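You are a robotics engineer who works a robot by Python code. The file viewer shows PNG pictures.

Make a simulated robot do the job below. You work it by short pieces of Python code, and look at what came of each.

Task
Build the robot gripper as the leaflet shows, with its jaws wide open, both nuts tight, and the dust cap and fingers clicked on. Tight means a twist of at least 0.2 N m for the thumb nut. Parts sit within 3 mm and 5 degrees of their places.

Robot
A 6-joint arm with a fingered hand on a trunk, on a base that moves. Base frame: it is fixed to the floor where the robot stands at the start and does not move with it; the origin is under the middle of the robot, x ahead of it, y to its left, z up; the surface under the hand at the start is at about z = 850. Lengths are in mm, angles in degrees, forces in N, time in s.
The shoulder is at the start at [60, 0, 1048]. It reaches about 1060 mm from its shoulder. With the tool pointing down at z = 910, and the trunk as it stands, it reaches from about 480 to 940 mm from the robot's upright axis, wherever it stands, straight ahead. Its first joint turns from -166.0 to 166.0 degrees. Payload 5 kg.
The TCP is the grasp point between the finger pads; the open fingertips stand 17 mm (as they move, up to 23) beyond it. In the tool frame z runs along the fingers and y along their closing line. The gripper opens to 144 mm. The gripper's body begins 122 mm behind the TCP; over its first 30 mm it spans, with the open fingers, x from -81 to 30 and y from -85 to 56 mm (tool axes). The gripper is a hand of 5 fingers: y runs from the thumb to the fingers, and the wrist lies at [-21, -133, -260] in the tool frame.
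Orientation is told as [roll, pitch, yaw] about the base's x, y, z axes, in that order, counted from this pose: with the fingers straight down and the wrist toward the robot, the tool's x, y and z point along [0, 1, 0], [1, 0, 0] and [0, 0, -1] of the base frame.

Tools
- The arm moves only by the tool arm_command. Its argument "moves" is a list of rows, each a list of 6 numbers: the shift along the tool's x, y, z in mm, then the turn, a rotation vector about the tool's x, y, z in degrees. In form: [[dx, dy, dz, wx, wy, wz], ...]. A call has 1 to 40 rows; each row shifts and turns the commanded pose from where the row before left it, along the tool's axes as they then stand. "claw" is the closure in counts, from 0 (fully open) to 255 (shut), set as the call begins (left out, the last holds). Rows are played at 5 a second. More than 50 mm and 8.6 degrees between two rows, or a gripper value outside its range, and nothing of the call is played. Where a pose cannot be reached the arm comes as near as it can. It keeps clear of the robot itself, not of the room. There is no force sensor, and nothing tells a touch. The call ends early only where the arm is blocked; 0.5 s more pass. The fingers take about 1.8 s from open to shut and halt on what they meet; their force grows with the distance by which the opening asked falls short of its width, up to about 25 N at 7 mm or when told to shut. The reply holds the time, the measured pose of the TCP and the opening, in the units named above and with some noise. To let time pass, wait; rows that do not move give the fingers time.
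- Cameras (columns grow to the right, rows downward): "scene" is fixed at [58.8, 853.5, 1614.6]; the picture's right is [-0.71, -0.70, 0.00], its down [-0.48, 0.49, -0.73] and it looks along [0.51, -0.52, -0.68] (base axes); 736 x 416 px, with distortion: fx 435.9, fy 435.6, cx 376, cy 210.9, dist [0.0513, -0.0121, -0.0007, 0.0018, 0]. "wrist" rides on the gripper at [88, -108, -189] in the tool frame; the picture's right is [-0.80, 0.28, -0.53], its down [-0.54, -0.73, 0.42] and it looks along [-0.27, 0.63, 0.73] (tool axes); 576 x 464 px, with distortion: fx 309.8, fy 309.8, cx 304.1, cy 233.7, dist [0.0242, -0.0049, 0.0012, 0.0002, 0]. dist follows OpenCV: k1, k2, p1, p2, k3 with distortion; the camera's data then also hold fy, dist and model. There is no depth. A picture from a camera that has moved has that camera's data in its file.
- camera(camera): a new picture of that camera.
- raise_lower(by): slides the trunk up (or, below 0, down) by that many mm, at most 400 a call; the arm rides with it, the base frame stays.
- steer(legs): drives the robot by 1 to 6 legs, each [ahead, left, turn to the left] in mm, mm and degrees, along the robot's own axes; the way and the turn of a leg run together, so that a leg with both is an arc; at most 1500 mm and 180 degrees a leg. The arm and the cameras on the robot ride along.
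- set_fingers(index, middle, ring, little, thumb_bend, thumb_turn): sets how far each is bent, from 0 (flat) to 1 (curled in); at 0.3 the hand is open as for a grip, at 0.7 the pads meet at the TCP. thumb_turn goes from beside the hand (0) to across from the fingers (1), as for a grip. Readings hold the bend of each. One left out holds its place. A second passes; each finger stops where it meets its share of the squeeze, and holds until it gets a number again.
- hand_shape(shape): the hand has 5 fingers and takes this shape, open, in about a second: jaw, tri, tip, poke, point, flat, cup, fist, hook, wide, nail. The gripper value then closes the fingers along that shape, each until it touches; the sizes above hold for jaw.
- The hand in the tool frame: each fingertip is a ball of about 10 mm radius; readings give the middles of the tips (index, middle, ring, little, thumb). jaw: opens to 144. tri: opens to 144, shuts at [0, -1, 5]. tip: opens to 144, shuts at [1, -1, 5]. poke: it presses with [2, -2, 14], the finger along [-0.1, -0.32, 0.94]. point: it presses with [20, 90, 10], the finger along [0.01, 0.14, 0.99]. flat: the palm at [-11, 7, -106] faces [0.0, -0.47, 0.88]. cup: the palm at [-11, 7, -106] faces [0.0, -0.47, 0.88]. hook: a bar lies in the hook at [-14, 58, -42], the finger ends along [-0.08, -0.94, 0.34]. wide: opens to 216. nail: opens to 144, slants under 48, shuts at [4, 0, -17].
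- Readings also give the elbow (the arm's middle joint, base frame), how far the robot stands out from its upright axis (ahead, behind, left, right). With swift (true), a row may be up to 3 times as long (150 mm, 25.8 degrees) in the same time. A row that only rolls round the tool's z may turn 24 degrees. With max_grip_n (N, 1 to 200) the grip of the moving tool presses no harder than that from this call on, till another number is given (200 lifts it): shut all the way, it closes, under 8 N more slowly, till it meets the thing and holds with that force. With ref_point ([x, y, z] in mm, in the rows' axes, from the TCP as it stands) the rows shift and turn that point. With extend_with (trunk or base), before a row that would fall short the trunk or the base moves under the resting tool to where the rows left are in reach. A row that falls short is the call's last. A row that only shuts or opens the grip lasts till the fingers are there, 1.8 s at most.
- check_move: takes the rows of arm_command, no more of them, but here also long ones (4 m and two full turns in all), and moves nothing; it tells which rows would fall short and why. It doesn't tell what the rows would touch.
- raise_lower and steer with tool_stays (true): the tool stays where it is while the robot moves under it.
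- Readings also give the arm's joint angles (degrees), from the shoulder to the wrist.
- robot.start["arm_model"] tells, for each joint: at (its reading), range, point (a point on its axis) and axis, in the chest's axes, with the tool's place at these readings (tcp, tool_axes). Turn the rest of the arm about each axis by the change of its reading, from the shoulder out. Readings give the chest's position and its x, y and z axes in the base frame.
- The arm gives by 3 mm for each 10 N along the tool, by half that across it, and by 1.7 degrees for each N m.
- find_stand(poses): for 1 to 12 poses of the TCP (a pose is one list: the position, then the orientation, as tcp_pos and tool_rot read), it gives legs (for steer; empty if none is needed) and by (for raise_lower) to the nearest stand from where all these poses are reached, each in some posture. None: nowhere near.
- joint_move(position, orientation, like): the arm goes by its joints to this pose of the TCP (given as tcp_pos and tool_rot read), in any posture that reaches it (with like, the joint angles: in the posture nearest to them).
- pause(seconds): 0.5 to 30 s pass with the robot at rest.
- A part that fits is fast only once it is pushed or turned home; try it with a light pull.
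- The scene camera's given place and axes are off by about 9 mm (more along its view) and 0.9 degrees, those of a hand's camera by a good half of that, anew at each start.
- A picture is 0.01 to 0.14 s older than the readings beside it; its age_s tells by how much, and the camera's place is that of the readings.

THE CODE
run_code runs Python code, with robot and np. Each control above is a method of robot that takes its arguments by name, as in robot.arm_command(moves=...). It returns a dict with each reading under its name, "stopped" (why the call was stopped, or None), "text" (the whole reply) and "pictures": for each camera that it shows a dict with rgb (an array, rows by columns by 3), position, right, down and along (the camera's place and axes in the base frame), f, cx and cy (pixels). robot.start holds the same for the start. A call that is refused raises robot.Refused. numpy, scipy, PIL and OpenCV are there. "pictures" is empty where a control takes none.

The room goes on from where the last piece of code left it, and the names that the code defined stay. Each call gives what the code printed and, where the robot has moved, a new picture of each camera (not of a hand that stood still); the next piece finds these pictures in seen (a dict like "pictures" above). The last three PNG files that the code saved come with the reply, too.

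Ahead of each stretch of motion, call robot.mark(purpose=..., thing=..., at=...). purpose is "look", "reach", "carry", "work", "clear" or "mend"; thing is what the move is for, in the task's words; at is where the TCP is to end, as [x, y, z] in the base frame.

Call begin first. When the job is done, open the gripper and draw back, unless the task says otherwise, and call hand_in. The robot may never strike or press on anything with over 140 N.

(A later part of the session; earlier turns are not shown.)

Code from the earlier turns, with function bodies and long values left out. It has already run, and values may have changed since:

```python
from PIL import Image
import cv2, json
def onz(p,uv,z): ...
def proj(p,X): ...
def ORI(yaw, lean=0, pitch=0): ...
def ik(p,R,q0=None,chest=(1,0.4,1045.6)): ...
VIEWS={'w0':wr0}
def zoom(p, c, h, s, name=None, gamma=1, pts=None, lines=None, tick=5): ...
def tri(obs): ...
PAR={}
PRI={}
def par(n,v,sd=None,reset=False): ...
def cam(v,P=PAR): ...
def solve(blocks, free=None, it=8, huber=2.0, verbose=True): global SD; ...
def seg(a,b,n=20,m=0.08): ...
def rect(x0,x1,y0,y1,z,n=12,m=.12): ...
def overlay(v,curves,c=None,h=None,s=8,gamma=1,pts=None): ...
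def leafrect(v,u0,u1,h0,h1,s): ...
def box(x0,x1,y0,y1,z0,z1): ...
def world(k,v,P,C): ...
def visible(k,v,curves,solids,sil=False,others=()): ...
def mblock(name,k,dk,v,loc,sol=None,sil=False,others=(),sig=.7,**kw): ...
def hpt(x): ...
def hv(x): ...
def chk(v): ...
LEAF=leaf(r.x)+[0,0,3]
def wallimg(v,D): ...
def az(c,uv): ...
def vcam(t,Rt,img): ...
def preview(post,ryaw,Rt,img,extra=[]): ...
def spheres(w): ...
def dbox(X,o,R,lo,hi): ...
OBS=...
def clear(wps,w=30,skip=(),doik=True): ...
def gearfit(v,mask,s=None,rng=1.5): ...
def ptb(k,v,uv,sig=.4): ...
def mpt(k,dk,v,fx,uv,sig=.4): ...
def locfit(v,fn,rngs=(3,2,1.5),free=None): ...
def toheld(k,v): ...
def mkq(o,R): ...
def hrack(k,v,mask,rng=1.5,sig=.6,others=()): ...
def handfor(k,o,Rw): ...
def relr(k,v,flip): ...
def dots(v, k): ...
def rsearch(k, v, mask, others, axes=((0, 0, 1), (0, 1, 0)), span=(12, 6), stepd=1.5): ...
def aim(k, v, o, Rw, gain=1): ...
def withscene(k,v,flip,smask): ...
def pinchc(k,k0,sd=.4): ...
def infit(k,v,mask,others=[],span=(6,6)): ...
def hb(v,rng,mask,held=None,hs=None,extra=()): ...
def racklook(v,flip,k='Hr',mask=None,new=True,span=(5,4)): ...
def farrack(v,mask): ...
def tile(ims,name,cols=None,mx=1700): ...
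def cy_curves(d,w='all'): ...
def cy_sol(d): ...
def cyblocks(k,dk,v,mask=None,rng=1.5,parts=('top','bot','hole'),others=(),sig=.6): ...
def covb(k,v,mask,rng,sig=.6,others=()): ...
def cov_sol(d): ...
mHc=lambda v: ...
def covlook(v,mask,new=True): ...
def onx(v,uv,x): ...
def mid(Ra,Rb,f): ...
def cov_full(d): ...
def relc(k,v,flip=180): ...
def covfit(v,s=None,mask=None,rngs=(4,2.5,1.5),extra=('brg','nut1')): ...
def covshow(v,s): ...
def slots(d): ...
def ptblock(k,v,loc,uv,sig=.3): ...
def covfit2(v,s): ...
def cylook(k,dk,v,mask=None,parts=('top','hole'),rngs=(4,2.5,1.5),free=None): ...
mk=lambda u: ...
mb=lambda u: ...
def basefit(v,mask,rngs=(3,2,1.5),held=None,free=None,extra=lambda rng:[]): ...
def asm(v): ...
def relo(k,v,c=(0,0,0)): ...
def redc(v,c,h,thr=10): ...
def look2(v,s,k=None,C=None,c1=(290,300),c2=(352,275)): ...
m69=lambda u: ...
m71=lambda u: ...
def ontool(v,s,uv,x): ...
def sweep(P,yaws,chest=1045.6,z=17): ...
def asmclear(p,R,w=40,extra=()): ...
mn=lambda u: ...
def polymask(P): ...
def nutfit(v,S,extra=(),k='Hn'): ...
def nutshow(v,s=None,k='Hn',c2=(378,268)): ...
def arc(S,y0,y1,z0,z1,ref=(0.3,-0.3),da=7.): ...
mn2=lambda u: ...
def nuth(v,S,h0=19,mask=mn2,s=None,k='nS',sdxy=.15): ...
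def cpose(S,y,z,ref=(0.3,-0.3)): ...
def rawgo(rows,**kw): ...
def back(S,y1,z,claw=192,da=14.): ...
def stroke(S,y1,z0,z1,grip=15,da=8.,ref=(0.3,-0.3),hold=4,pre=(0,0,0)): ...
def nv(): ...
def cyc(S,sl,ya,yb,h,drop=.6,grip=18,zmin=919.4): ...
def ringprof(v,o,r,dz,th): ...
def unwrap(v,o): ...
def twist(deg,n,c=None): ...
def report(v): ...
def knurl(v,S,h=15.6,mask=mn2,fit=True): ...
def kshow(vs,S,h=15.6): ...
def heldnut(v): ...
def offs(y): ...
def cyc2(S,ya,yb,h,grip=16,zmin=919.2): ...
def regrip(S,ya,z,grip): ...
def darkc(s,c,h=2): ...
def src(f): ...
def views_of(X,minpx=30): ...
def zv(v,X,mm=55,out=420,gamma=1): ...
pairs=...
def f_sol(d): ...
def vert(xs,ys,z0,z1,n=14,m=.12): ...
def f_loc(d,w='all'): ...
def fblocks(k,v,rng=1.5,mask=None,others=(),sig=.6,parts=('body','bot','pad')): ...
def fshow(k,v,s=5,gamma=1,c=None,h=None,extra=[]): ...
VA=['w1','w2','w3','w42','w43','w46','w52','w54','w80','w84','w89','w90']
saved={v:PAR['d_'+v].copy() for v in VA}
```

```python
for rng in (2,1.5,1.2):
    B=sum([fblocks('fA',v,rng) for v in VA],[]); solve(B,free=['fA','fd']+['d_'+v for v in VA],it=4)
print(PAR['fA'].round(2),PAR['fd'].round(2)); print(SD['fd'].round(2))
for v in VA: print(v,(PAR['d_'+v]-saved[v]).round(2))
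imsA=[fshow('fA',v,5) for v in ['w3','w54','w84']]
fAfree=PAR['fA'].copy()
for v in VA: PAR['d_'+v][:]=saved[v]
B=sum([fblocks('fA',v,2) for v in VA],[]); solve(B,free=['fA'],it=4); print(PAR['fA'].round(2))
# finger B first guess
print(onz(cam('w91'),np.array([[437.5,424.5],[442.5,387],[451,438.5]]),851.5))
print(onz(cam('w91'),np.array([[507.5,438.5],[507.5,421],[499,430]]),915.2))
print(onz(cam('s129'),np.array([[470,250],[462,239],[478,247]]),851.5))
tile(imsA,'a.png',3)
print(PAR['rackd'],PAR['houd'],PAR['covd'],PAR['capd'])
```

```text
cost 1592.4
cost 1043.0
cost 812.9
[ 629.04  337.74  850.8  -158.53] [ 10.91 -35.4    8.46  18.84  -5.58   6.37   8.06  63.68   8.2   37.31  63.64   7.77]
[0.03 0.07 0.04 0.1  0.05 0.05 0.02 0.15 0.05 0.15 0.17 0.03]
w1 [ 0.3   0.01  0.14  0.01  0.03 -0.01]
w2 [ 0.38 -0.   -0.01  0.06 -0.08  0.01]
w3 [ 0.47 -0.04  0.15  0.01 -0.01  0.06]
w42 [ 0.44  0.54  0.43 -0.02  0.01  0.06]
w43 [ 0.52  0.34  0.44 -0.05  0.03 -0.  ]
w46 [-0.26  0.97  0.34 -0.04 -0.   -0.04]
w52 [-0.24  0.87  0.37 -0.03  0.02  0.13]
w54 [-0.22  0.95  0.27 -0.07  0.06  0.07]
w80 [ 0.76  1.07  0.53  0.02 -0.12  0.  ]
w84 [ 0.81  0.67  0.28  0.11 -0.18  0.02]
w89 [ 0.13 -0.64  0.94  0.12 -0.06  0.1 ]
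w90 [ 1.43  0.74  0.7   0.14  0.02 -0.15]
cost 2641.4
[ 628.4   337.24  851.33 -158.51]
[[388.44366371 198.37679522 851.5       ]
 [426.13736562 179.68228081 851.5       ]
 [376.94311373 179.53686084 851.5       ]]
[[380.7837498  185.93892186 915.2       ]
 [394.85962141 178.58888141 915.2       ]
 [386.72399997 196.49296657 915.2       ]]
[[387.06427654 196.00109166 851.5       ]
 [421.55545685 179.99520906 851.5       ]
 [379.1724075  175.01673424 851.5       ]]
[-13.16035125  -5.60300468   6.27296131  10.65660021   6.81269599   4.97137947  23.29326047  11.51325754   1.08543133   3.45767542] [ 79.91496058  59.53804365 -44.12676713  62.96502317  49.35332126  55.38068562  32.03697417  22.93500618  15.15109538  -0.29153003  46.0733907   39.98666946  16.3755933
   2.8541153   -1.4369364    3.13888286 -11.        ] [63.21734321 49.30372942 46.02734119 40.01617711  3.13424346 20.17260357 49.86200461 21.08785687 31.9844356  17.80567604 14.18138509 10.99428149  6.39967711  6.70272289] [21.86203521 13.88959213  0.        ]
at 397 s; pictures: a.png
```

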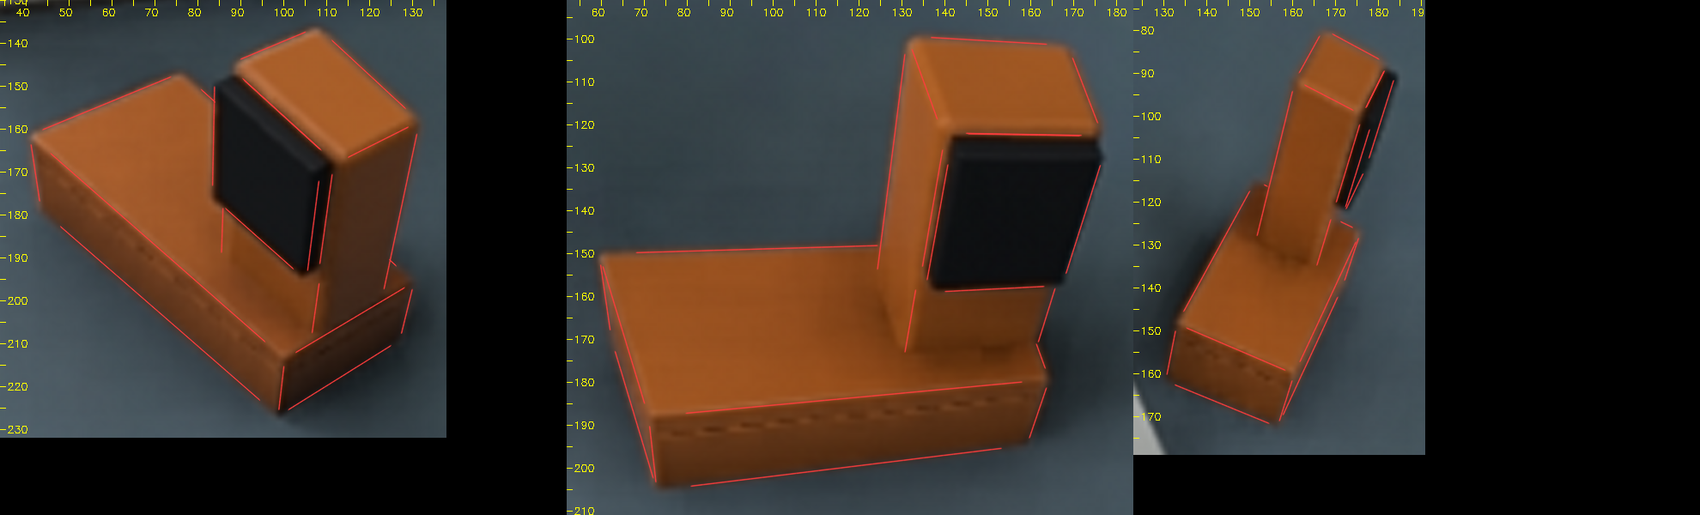

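```python
par('fB',[390.8,187.5,851.4,63.5],[5,5,.7,5],reset=True)
VB=['w91','w92','w97','w98','s129']
for rng in (4,2.5,1.5):
    B=sum([fblocks('fB',v,rng if v[0]=='w' else min(rng,2)) for v in VB],[]); solve(B,free=['fB'],it=4)
print(PAR['fB'].round(2))
tile([fshow('fB',v,6 if v[0]=='w' else 10) for v in ['w91','w97','s129']],'a.png',3)
print(LEAF.round(1))
TL,TR,BR,BL=LEAF; W_=np.linalg.norm(BR-BL); H_=np.linalg.norm(TL-BL); print(W_,H_)
ims=[]
for v in ['w80','w91','w93','w97','w99','w90']:
    im=leafrect(v,W_*.73,W_*1.0,H_*.05,H_*.40,5); cv2.putText(im,v,(10,20),0,.7,(255,0,0),2); ims.append(im)
tile(ims,'b.png',3)
```

```text
cost 625.1
cost 507.5
cost 493.3
[390.39 182.77 849.42  63.14]
[[ 716.1  827.9 1117.3]
 [ 746.2  407.4 1117.3]
 [ 596.7  396.7  855. ]
 [ 566.6  817.2  855. ]]
421.5245714727211 302.1729918031959
at 397 s; pictures: a.png, b.png
```

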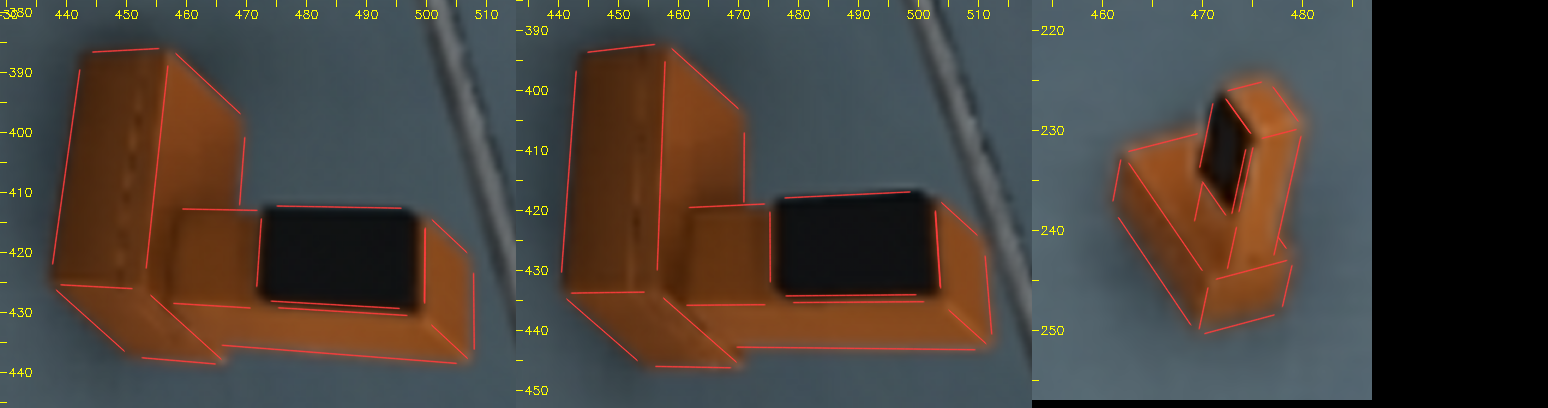

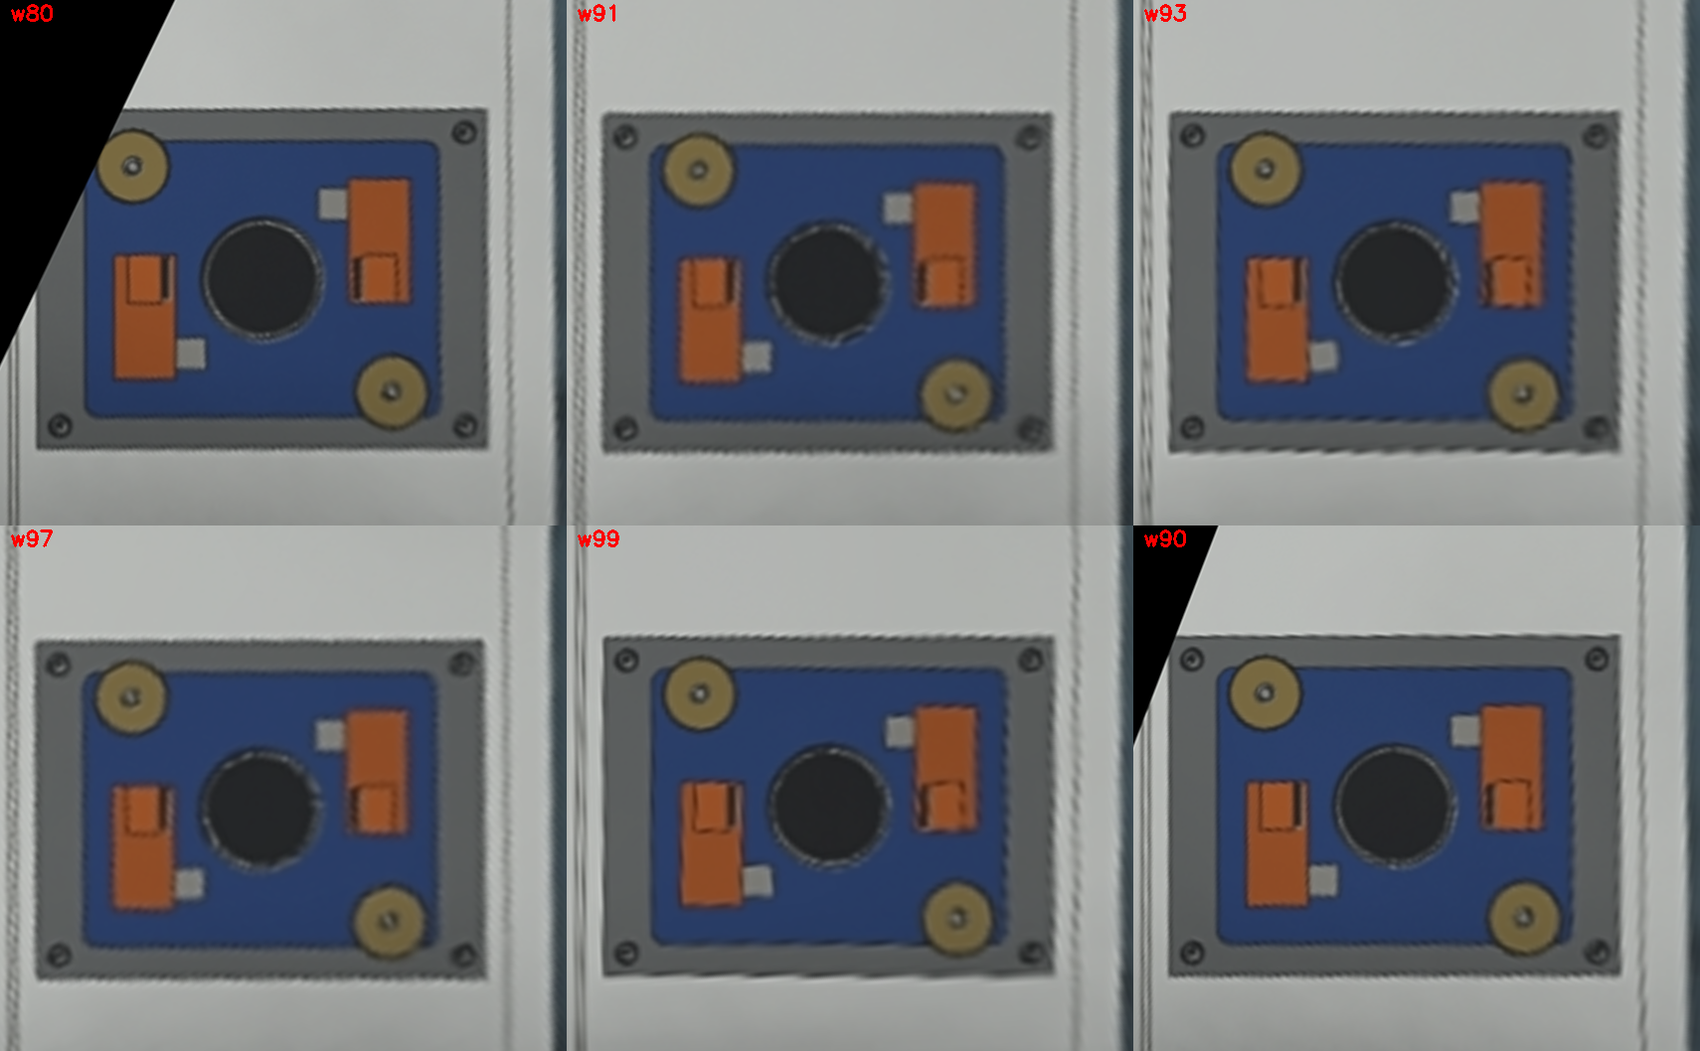

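```python
for v in ['w3','w4','w5','w6','w7','w8','w17','w18','w19','w28','w29','w30','w42','w43','w44','w45','w46','w47','w51','w53','w72','w73','w74']:
    r_=VIEWS[v]['read']; print(v,r_['shape'],r_['gripper_width'],r_['fingertips'],r_['tcp_pos'],r_['tool_rot'])
print(OBS)
tile([cv2.resize(VIEWS[v]['rgb'],None,fx=1.45,fy=1.45,interpolation=cv2.INTER_CUBIC) for v in ['w1','w43','w80','w100']],'a.png',2)
```

```text
w3 tip 41.2 [[0.0, 28.4, 5.5], [-11.6, -6.1, -66.9], [-35.3, -10.1, -77.6], [-52.0, -10.5, -88.2], [-0.6, -30.9, 4.0]] [704.7, 219.9, 886.3] [0.0, 0.2, 35.0]
w4 tip 41.2 [[0.0, 28.4, 5.5], [-11.6, -6.1, -66.9], [-35.3, -10.1, -77.6], [-52.0, -10.5, -88.2], [-0.6, -30.9, 4.0]] [754.1, 156.8, 913.5] [0.1, 0.1, 35.0]
w5 tip 41.2 [[0.0, 28.4, 5.5], [-11.6, -6.1, -66.9], [-35.3, -10.1, -77.6], [-52.0, -10.5, -88.2], [-0.6, -30.9, 4.0]] [756.4, 154.1, 881.9] [0.0, 0.0, 35.0]
w6 tip 8.6 [[1.4, 13.1, 5.9], [-11.4, -6.2, -73.8], [-35.1, -10.0, -85.0], [-51.4, -9.5, -94.9], [0.3, -13.3, 5.0]] [756.3, 154.2, 881.8] [0.0, 0.0, 35.0]
w7 tip 8.5 [[1.4, 13.1, 5.9], [-11.6, -3.6, -82.4], [-34.7, -6.4, -93.1], [-52.1, -7.9, -100.2], [0.3, -13.3, 5.0]] [744.0, 162.1, 955.8] [-0.1, -0.1, 35.0]
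w8 tip 8.5 [[1.4, 13.1, 5.9], [-11.6, -3.6, -82.4], [-34.7, -6.4, -93.1], [-52.1, -7.9, -100.2], [0.3, -13.3, 5.0]] [534.9, 425.1, 986.0] [0.2, 0.2, 35.2]
w17 tip 36.5 [[1.3, 27.4, 6.1], [-12.2, -5.6, -66.8], [-35.0, -10.0, -78.9], [-51.5, -11.4, -87.6], [0.6, -29.9, 4.3]] [855.6, 334.7, 885.7] [-32.8, -0.1, 111.1]
w18 tip 29.3 [[0.8, 22.6, 5.3], [-11.9, -6.3, -68.3], [-35.0, -10.0, -78.9], [-51.3, -11.3, -89.3], [-1.0, -23.6, 5.0]] [852.6, 334.2, 884.7] [-32.8, -0.1, 111.1]
w19 tip 6.7 [[1.4, 13.9, 5.9], [-12.1, -6.1, -75.1], [-34.6, -9.5, -85.7], [-51.4, -10.3, -95.1], [-0.5, -15.0, 3.5]] [852.7, 334.1, 884.5] [-32.9, -0.2, 111.0]
w28 tip 32.5 [[0.1, 27.2, 6.0], [-12.1, -5.2, -67.1], [-35.9, -10.0, -78.6], [-51.5, -10.7, -88.3], [0.0, -27.5, 4.9]] [788.0, 202.3, 921.6] [14.9, 0.2, -21.2]
w29 tip 32.5 [[0.1, 27.2, 6.0], [-12.1, -5.2, -67.1], [-35.9, -10.0, -78.6], [-51.5, -10.7, -88.3], [0.0, -27.5, 4.9]] [793.3, 202.8, 885.0] [14.8, 0.1, -21.1]
w30 tip 8.4 [[0.4, 13.9, 5.9], [-12.4, -4.6, -75.1], [-35.6, -10.3, -86.0], [-51.1, -8.8, -94.6], [-0.7, -16.4, 2.9]] [793.3, 202.7, 884.9] [14.8, 0.1, -21.2]
w42 tri 58.4 [[12.0, 38.6, 6.0], [-12.3, 40.1, 5.7], [-35.2, -10.4, -78.9], [-51.7, -11.6, -88.1], [0.5, -41.9, 3.5]] [556.9, 232.7, 909.5] [-0.2, 0.1, -27.0]
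w43 tri 54.2 [[11.9, 36.8, 4.5], [-12.7, 36.9, 5.6], [-35.1, -10.7, -78.7], [-51.2, -11.4, -87.5], [-0.1, -37.4, 3.7]] [559.5, 235.7, 873.0] [-0.2, 0.0, -27.2]
w44 tri 42.2 [[12.4, 30.9, 4.5], [-12.9, 28.7, 5.4], [-35.1, -10.7, -78.7], [-51.2, -11.4, -87.5], [0.4, -32.1, 3.6]] [556.9, 235.2, 871.4] [-0.2, 0.1, -27.2]
w45 tri 13.6 [[12.0, 12.8, 5.6], [-12.8, 25.9, 5.9], [-35.1, -10.7, -78.7], [-51.2, -11.4, -87.5], [0.2, -15.8, 3.7]] [558.1, 234.4, 899.5] [-0.2, 0.0, -27.2]
w46 tri 51.2 [[12.4, 35.3, 4.5], [-12.2, 35.9, 5.1], [-35.1, -10.7, -78.7], [-50.9, -11.4, -87.4], [0.0, -36.7, 3.7]] [557.9, 233.7, 874.0] [-0.3, -1.3, -27.0]
w47 tri 27.1 [[12.3, 20.9, 5.6], [-12.3, 23.1, 5.7], [-34.2, -8.6, -84.7], [-51.7, -11.2, -93.4], [0.0, -23.8, 3.2]] [555.5, 234.5, 876.5] [-0.1, -1.4, -27.1]
w51 nail 44.7 [[2.9, 26.8, -17.9], [-12.1, -6.1, -70.5], [-35.0, -10.2, -80.7], [-52.4, -11.2, -91.0], [2.0, -29.7, -15.8]] [556.8, 234.9, 892.5] [-0.2, -0.1, -27.1]
w53 nail 49.0 [[2.2, 35.0, -15.3], [-13.3, -5.2, -67.3], [-35.6, -9.8, -79.1], [-52.3, -11.0, -87.9], [0.0, -36.1, -16.2]] [557.9, 231.1, 851.0] [0.1, 2.8, -27.0]
w72 tip 46.2 [[1.2, 32.1, 6.3], [-13.0, -6.4, -66.6], [-35.0, -10.6, -79.2], [-52.6, -11.6, -87.9], [-0.3, -34.2, 4.1]] [389.6, 392.5, 991.8] [-0.2, -0.3, 109.9]
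w73 tip 42.1 [[0.4, 31.2, 5.0], [-11.7, -4.9, -66.5], [-35.0, -10.6, -79.2], [-52.6, -11.6, -87.9], [-0.3, -31.7, 4.9]] [389.2, 393.1, 892.6] [0.2, -0.1, 109.9]
w74 tip 22.9 [[1.0, 20.8, 3.9], [-11.5, -3.7, -81.8], [-36.1, -8.4, -92.1], [-51.4, -7.9, -98.9], [0.0, -20.1, 4.6]] [390.2, 391.4, 868.4] [0.2, -0.1, 109.9]
{'leaf': (array([596.6656012 , 396.73105095, 855.        ]), array([[-0.0713718 ,  0.49496724,  0.86597546],
       [ 0.99744978,  0.03541702,  0.06196425],
       [ 0.        ,  0.86818953, -0.49623275]]), (-3, 0, -5), (423, 303, 5)), 'fA': (array([625., 345., 853.]), array([[ 1., -0.,  0.],
       [ 0.,  1.,  0.],
       [ 0.,  0.,  1.]]), (-22, -28, 0), (22, 28, 68)), 'fB': (array([408., 180., 853.]), array([[ 1., -0.,  0.],
       [ 0.,  1.,  0.],
       [ 0.,  0.,  1.]]), (-30, -25, 0), (30, 25, 68)), 'hou': (array([489.81035386, 472.98954368, 901.47351392]), array([[ 0.06975647,  0.99756405,  0.        ],
       [-0.99756405,  0.06975647,  0.        ],
       [ 0.        ,  0.        ,  1.        ]]), (-64, -50, -48), (64, 50, 0))}
at 397 s; pictures: a.png
```

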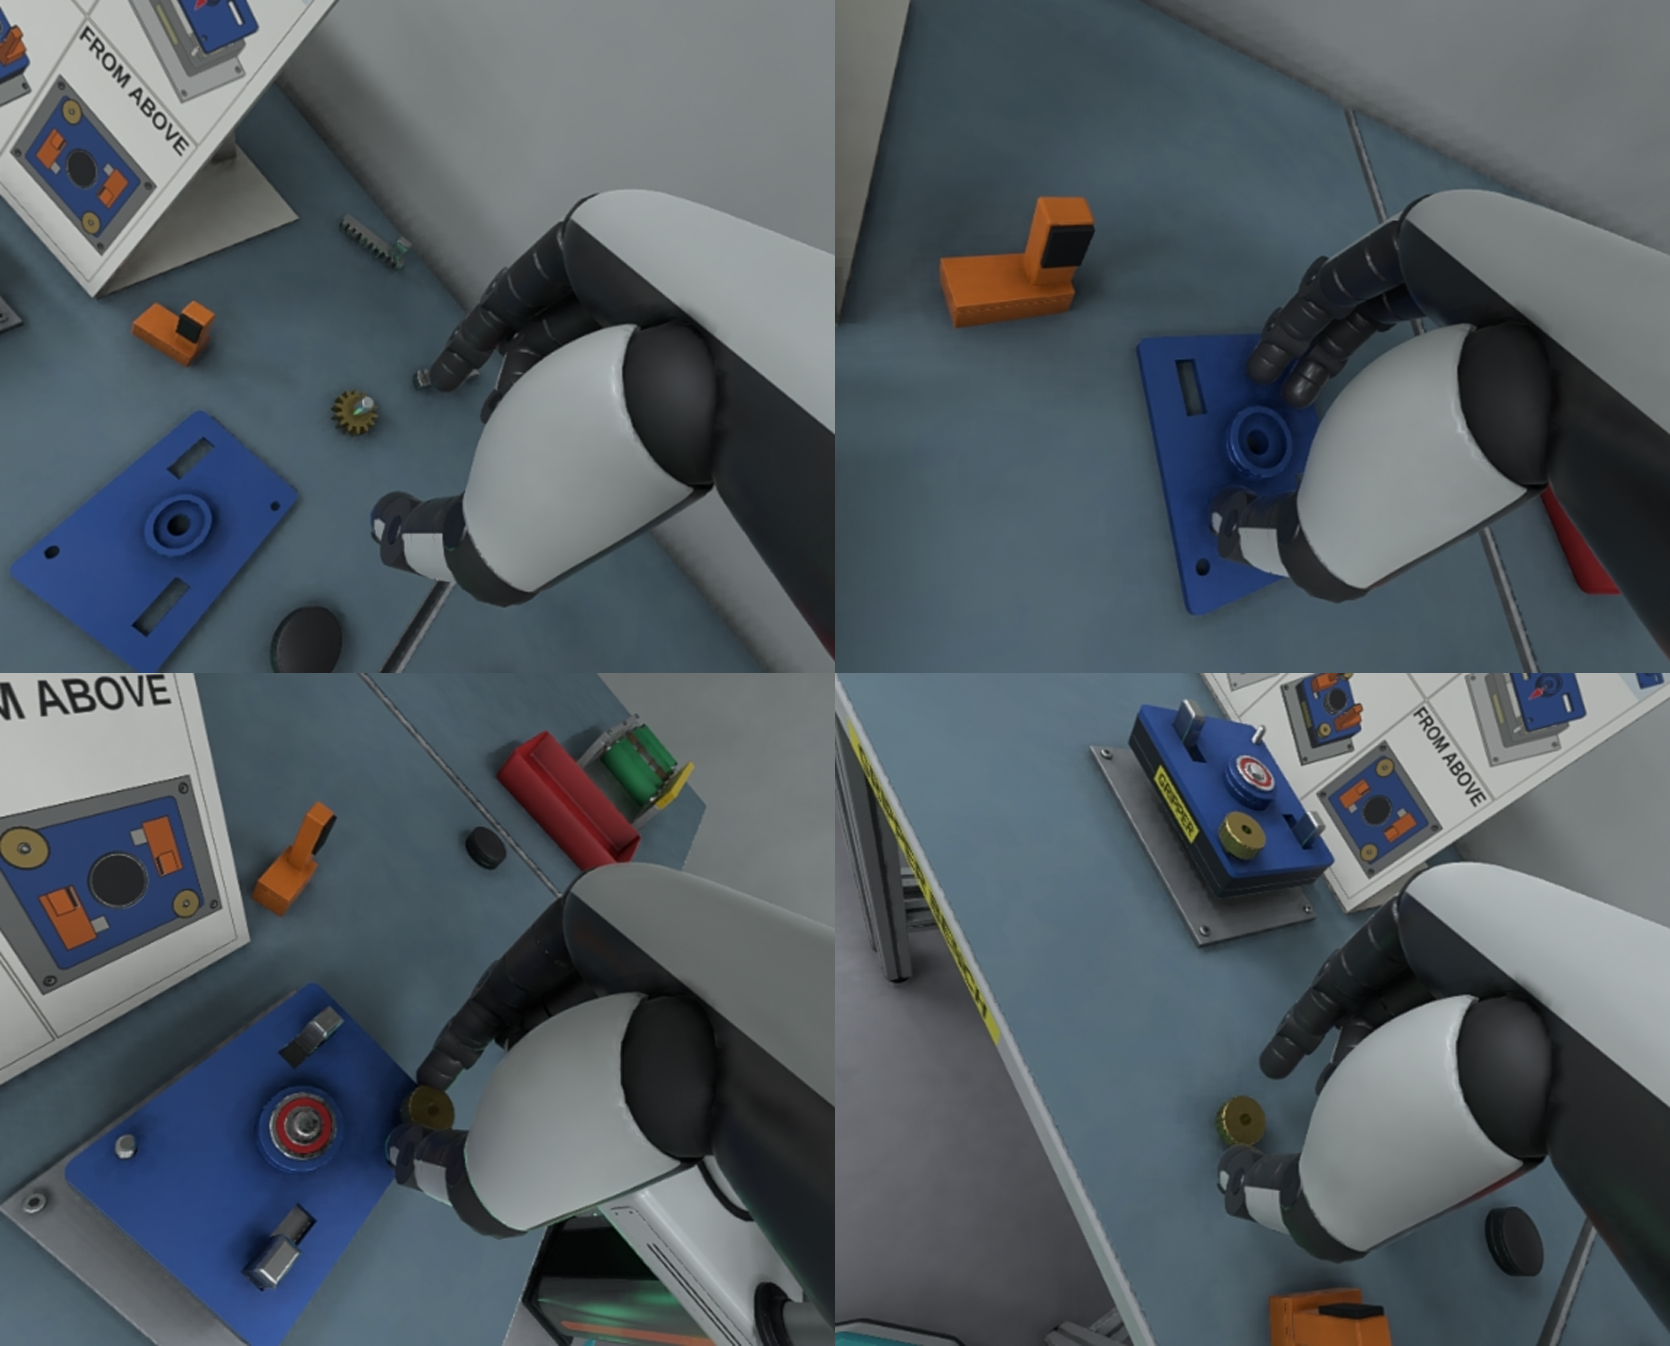

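```python
ex=(BR-BL)/W_; ey=(TL-BL)/H_
Xp=BL+ex*W_*.62+ey*H_*.22
L=views_of(Xp,60); L.sort(key=lambda o:o[2]); print([(o[0],o[1],o[2]) for o in L[:40]])
ims=[]
for v in [o[0] for o in L[:40:5]]+['w129']:
    im=leafrect(v,W_*.50,W_*.75,H_*.08,H_*.38,5); cv2.putText(im,v,(10,20),0,.7,(255,0,0),2); ims.append(im)
tile(ims,'b.png',3)
```

```text
[('w120', [189, 209], 227), ('w118', [189, 210], 228), ('w112', [188, 210], 229), ('w114', [191, 210], 229), ('w116', [190, 211], 229), ('w108', [189, 212], 230), ('w110', [188, 209], 230), ('w106', [189, 211], 232), ('w115', [376, 401], 267), ('w117', [376, 401], 267), ('w119', [375, 401], 267), ('w121', [376, 401], 267), ('w109', [371, 399], 269), ('w111', [375, 402], 269), ('w113', [375, 400], 269), ('w107', [375, 400], 270), ('w105', [377, 398], 272), ('w104', [371, 397], 275), ('w93', [65, 86], 277), ('w103', [369, 403], 277), ('w128', [293, 192], 279), ('w127', [305, 198], 283), ('w126', [334, 218], 289), ('w123', [362, 249], 295), ('w124', [361, 249], 295), ('w125', [361, 249], 295), ('w42', [283, 235], 297), ('w122', [366, 250], 297), ('w129', [257, 208], 306), ('w97', [160, 77], 308), ('w91', [164, 68], 309), ('w92', [161, 79], 310), ('w98', [162, 76], 311), ('w62', [397, 190], 312), ('w61', [393, 193], 317), ('w68', [386, 198], 321), ('w14', [330, 167], 323), ('w60', [387, 197], 323), ('w67', [385, 199], 323), ('w70', [376, 197], 323)]
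at 397 s; pictures: b.png
```

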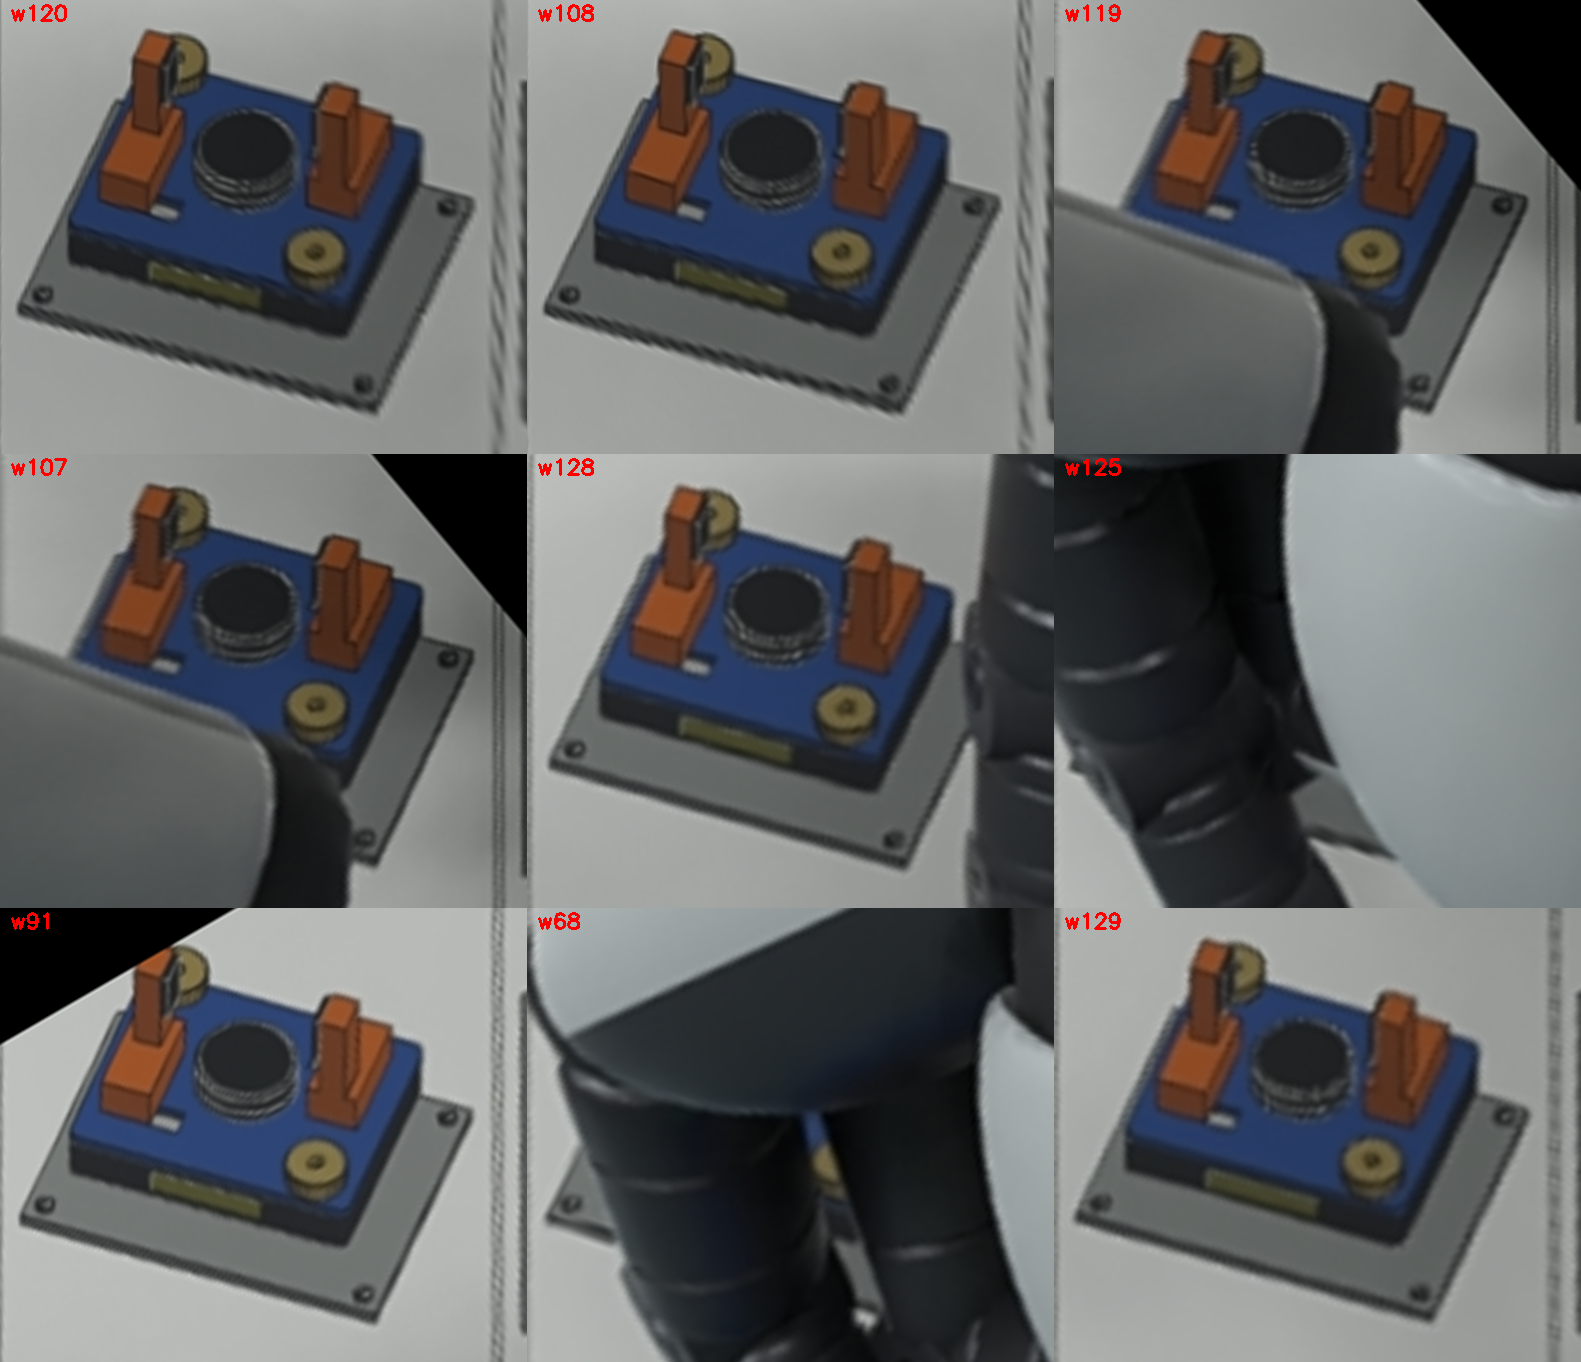

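```python
S_=12
ref=leafrect('w120',W_*.50,W_*.75,H_*.08,H_*.38,S_).astype(np.float32); acc=[]
for v in ['w120','w118','w112','w114','w116','w108','w110','w106']:
    im=leafrect(v,W_*.50,W_*.75,H_*.08,H_*.38,S_).astype(np.float32); M=np.eye(2,3,dtype=np.float32)
    _,M=cv2.findTransformECC(ref.mean(2),im.mean(2),M,cv2.MOTION_AFFINE,(3,60,1e-5),None,9)
    acc.append(cv2.warpAffine(im,M,ref.shape[1::-1],flags=cv2.INTER_CUBIC|cv2.WARP_INVERSE_MAP,borderMode=cv2.BORDER_REPLICATE))
PAN=np.mean(acc,0); PAN=PAN+1.2*(PAN-cv2.GaussianBlur(PAN,(0,0),7)); PAN=np.clip(255*(np.clip(PAN,0,255)/255)**.75,0,255).astype(np.uint8)
im=PAN.copy()
for x in range(0,im.shape[1],100): cv2.line(im,(x,0),(x,10),(255,0,0),1); cv2.putText(im,str(x),(x,25),0,.5,(255,0,0),1)
for y in range(0,im.shape[0],100): cv2.line(im,(0,y),(10,y),(255,0,0),1); cv2.putText(im,str(y),(12,y+5),0,.5,(255,0,0),1)
Image.fromarray(im).save('a.png'); print(im.shape)
```

```text
(1088, 1265, 3)
at 397 s; pictures: a.png
```

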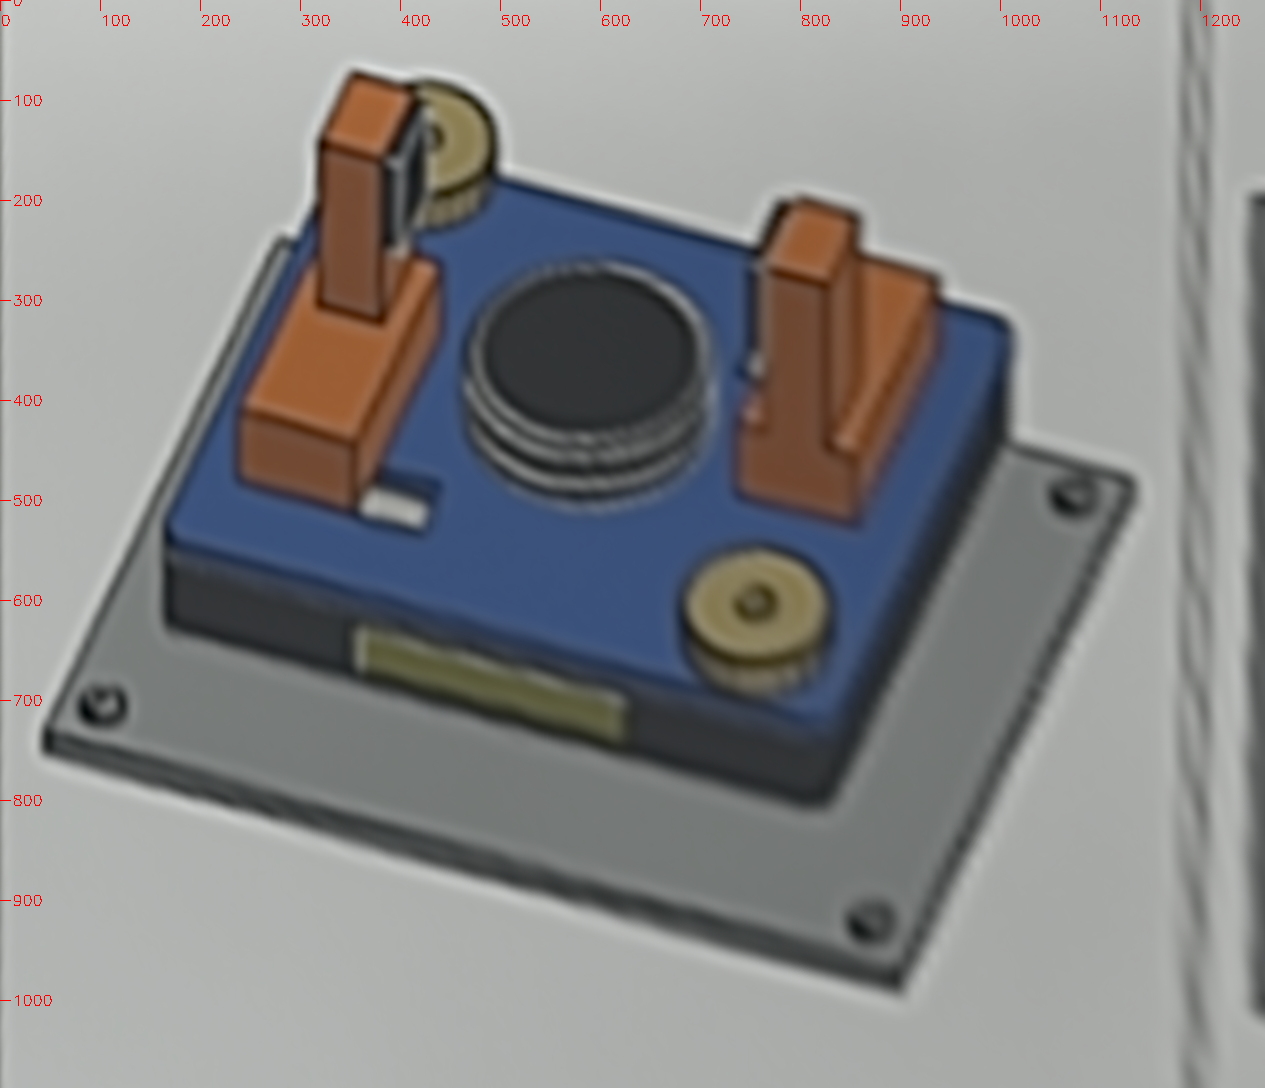

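```python
ims=[]
for v in ['w129','w128','w120','w100','w97','w80']:
    for c in [(-42.2,-26.5),(40.6,26.95)]:
        X=hpt((c[0],c[1],14)); uv=proj(cam(v),X[None]).ravel()
        if not(15<uv[0]<560 and 15<uv[1]<450): continue
        C=world('hou',v,PAR,rect(c[0]-7,c[0]+7,c[1]-5,c[1]+5,23.4,4,0)+vert((c[0]-7,c[0]+7),(c[1]-5,c[1]+5),4,23.4,3,0))
        a=zoom(cam(v),uv,26,8,gamma=.7); b=overlay(v,C,c=uv,h=26,s=8,gamma=.7); cv2.putText(a,v+' %d'%c[0],(30,400),0,.7,(255,255,255),2); ims+=[a,b]
tile(ims,'a.png',6,mx=1950); print(len(ims))
```

```text
24
at 397 s; pictures: a.png
```

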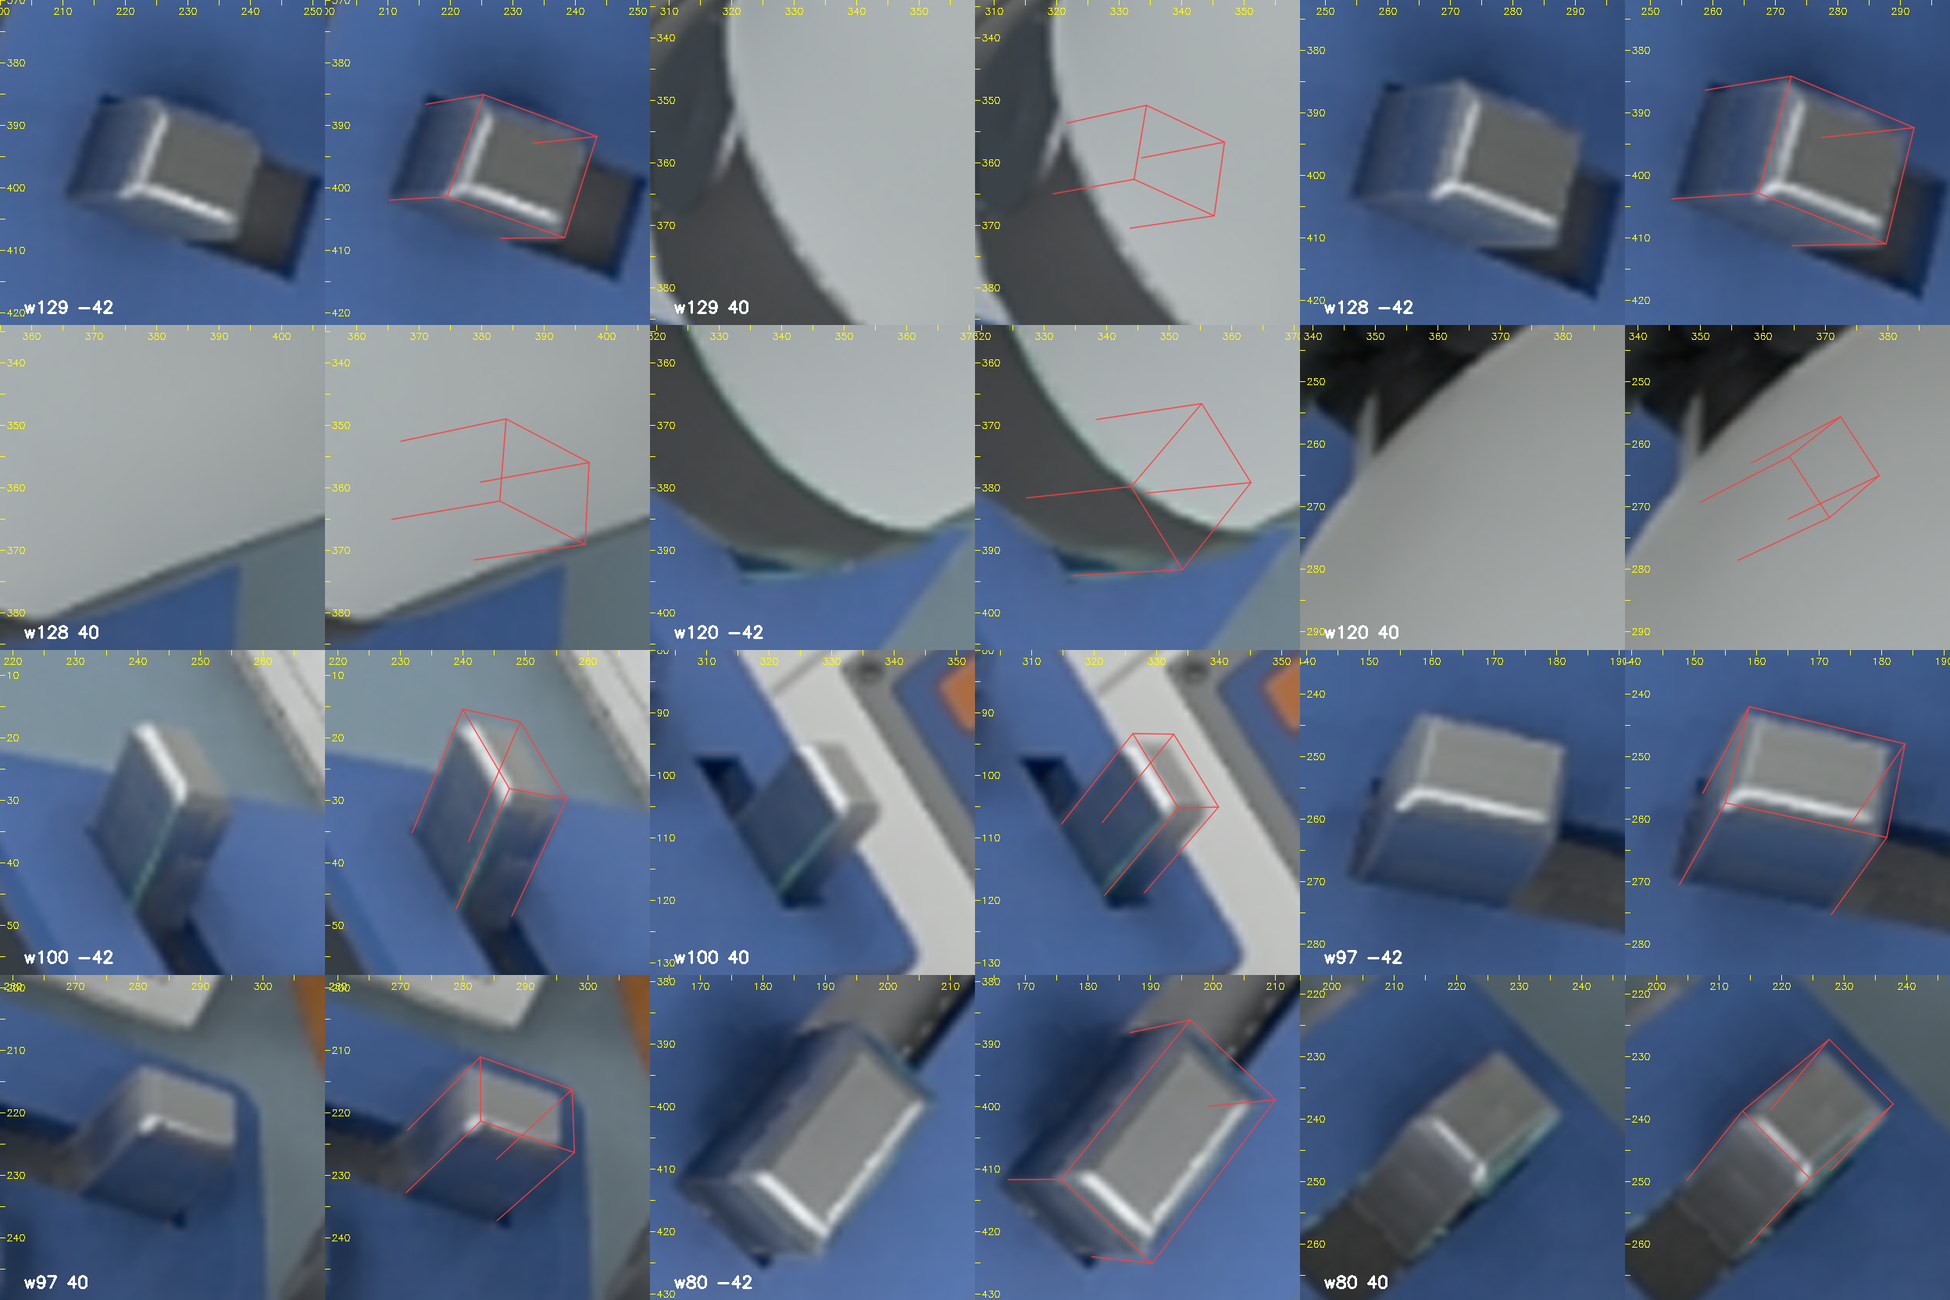

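```python
par('pd',[6.9,4.95,1.0,19.3],[.2,.2,.4,.5],reset=True)
def p_loc(d): return rect(-d[0]+d[2],d[0]-d[2],-d[1]+d[2],d[1]-d[2],0,14,.1)+vert((-d[0],d[0]),(-d[1],d[1]),-d[3]+2,-d[2],24,.08)
def p_sol(d):
    N,e=box(-d[0],d[0],-d[1],d[1],-d[3],0); q=np.sqrt(.5)
    return [(np.r_[N,[[q,0,q],[-q,0,q],[0,q,q],[0,-q,q]]],np.r_[e,[(d[0]-d[2])*q]*2,[(d[1]-d[2])*q]*2])]
par('pN',np.r_[hpt((-42.2,-26.5,23.3)),-85.9],[1,1,.2,.7],reset=True); par('pF',np.r_[hpt((40.5,26.9,23.3)),-85.9],[1,1,.2,.7],reset=True)
def pblock(k,v,rng=1.5,mask=None,others=()): return [mblock(k,k,'pd',v,p_loc,p_sol,sil=True,rng=rng,mask=mask,others=others,mode='rgb',thr=4,sig=.7)]
for rng in (2,1.5):
    B=sum([pblock('pN',v,rng) for v in ['w129','w128','w97','w91','w80','w84','w100']],[])+sum([pblock('pF',v,rng) for v in ['w97','w91','w80','w84','w100']],[])
    solve(B,free=['pN','pF','pd'],it=4)
print(PAR['pd'].round(2),relo('pN','w97'),relo('pF','w97'),PAR['pN'].round(2),PAR['pF'].round(2))
for k,vs in (('pN',['w129','w128','w97','w80','w84']),('pF',['w97','w91','w80','w84'])):
    keepq=PAR[k].copy(); pri=PRI[k]
    for v in vs:
        PAR[k][:]=keepq; PRI[k]=(keepq.copy(),np.array([2,2,.05,.3])); solve(pblock(k,v),free=[k],it=4,verbose=False); print(k,v,relo(k,v)[0])
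    PAR[k][:]=keepq; PRI[k]=pri
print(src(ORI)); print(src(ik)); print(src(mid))
# finger B with fixed z
par('fB',[390.8,185.5,851.4,63.2],[5,5,.05,5],reset=True)
for rng in (3,2):
    B=sum([fblocks('fB',v,rng if v[0]=='w' else min(rng,2)) for v in VB],[]); solve(B,free=['fB'],it=4)
print(PAR['fB'].round(2))
```

```text
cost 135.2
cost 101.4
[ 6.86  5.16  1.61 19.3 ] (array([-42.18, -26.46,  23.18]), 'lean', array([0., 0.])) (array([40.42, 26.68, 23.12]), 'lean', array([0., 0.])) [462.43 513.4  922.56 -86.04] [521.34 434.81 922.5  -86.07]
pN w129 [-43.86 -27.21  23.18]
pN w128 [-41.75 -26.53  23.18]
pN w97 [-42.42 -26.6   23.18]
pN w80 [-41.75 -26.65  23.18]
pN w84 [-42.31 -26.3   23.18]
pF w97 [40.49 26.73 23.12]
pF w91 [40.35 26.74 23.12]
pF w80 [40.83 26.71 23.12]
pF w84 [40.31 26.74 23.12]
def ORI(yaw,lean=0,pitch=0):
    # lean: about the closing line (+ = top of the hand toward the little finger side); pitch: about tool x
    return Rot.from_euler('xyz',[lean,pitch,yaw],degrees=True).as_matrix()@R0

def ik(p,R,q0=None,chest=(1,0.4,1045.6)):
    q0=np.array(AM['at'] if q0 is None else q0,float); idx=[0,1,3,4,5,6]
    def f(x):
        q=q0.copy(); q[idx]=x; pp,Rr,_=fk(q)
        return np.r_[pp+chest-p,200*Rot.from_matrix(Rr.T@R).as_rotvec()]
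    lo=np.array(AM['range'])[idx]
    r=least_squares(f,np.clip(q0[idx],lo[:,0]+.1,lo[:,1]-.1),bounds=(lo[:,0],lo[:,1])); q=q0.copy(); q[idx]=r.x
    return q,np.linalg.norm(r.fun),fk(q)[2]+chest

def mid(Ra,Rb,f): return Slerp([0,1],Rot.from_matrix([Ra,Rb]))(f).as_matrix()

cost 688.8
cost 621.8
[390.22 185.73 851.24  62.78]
at 397 s; pictures: none, as the robot has not moved
```

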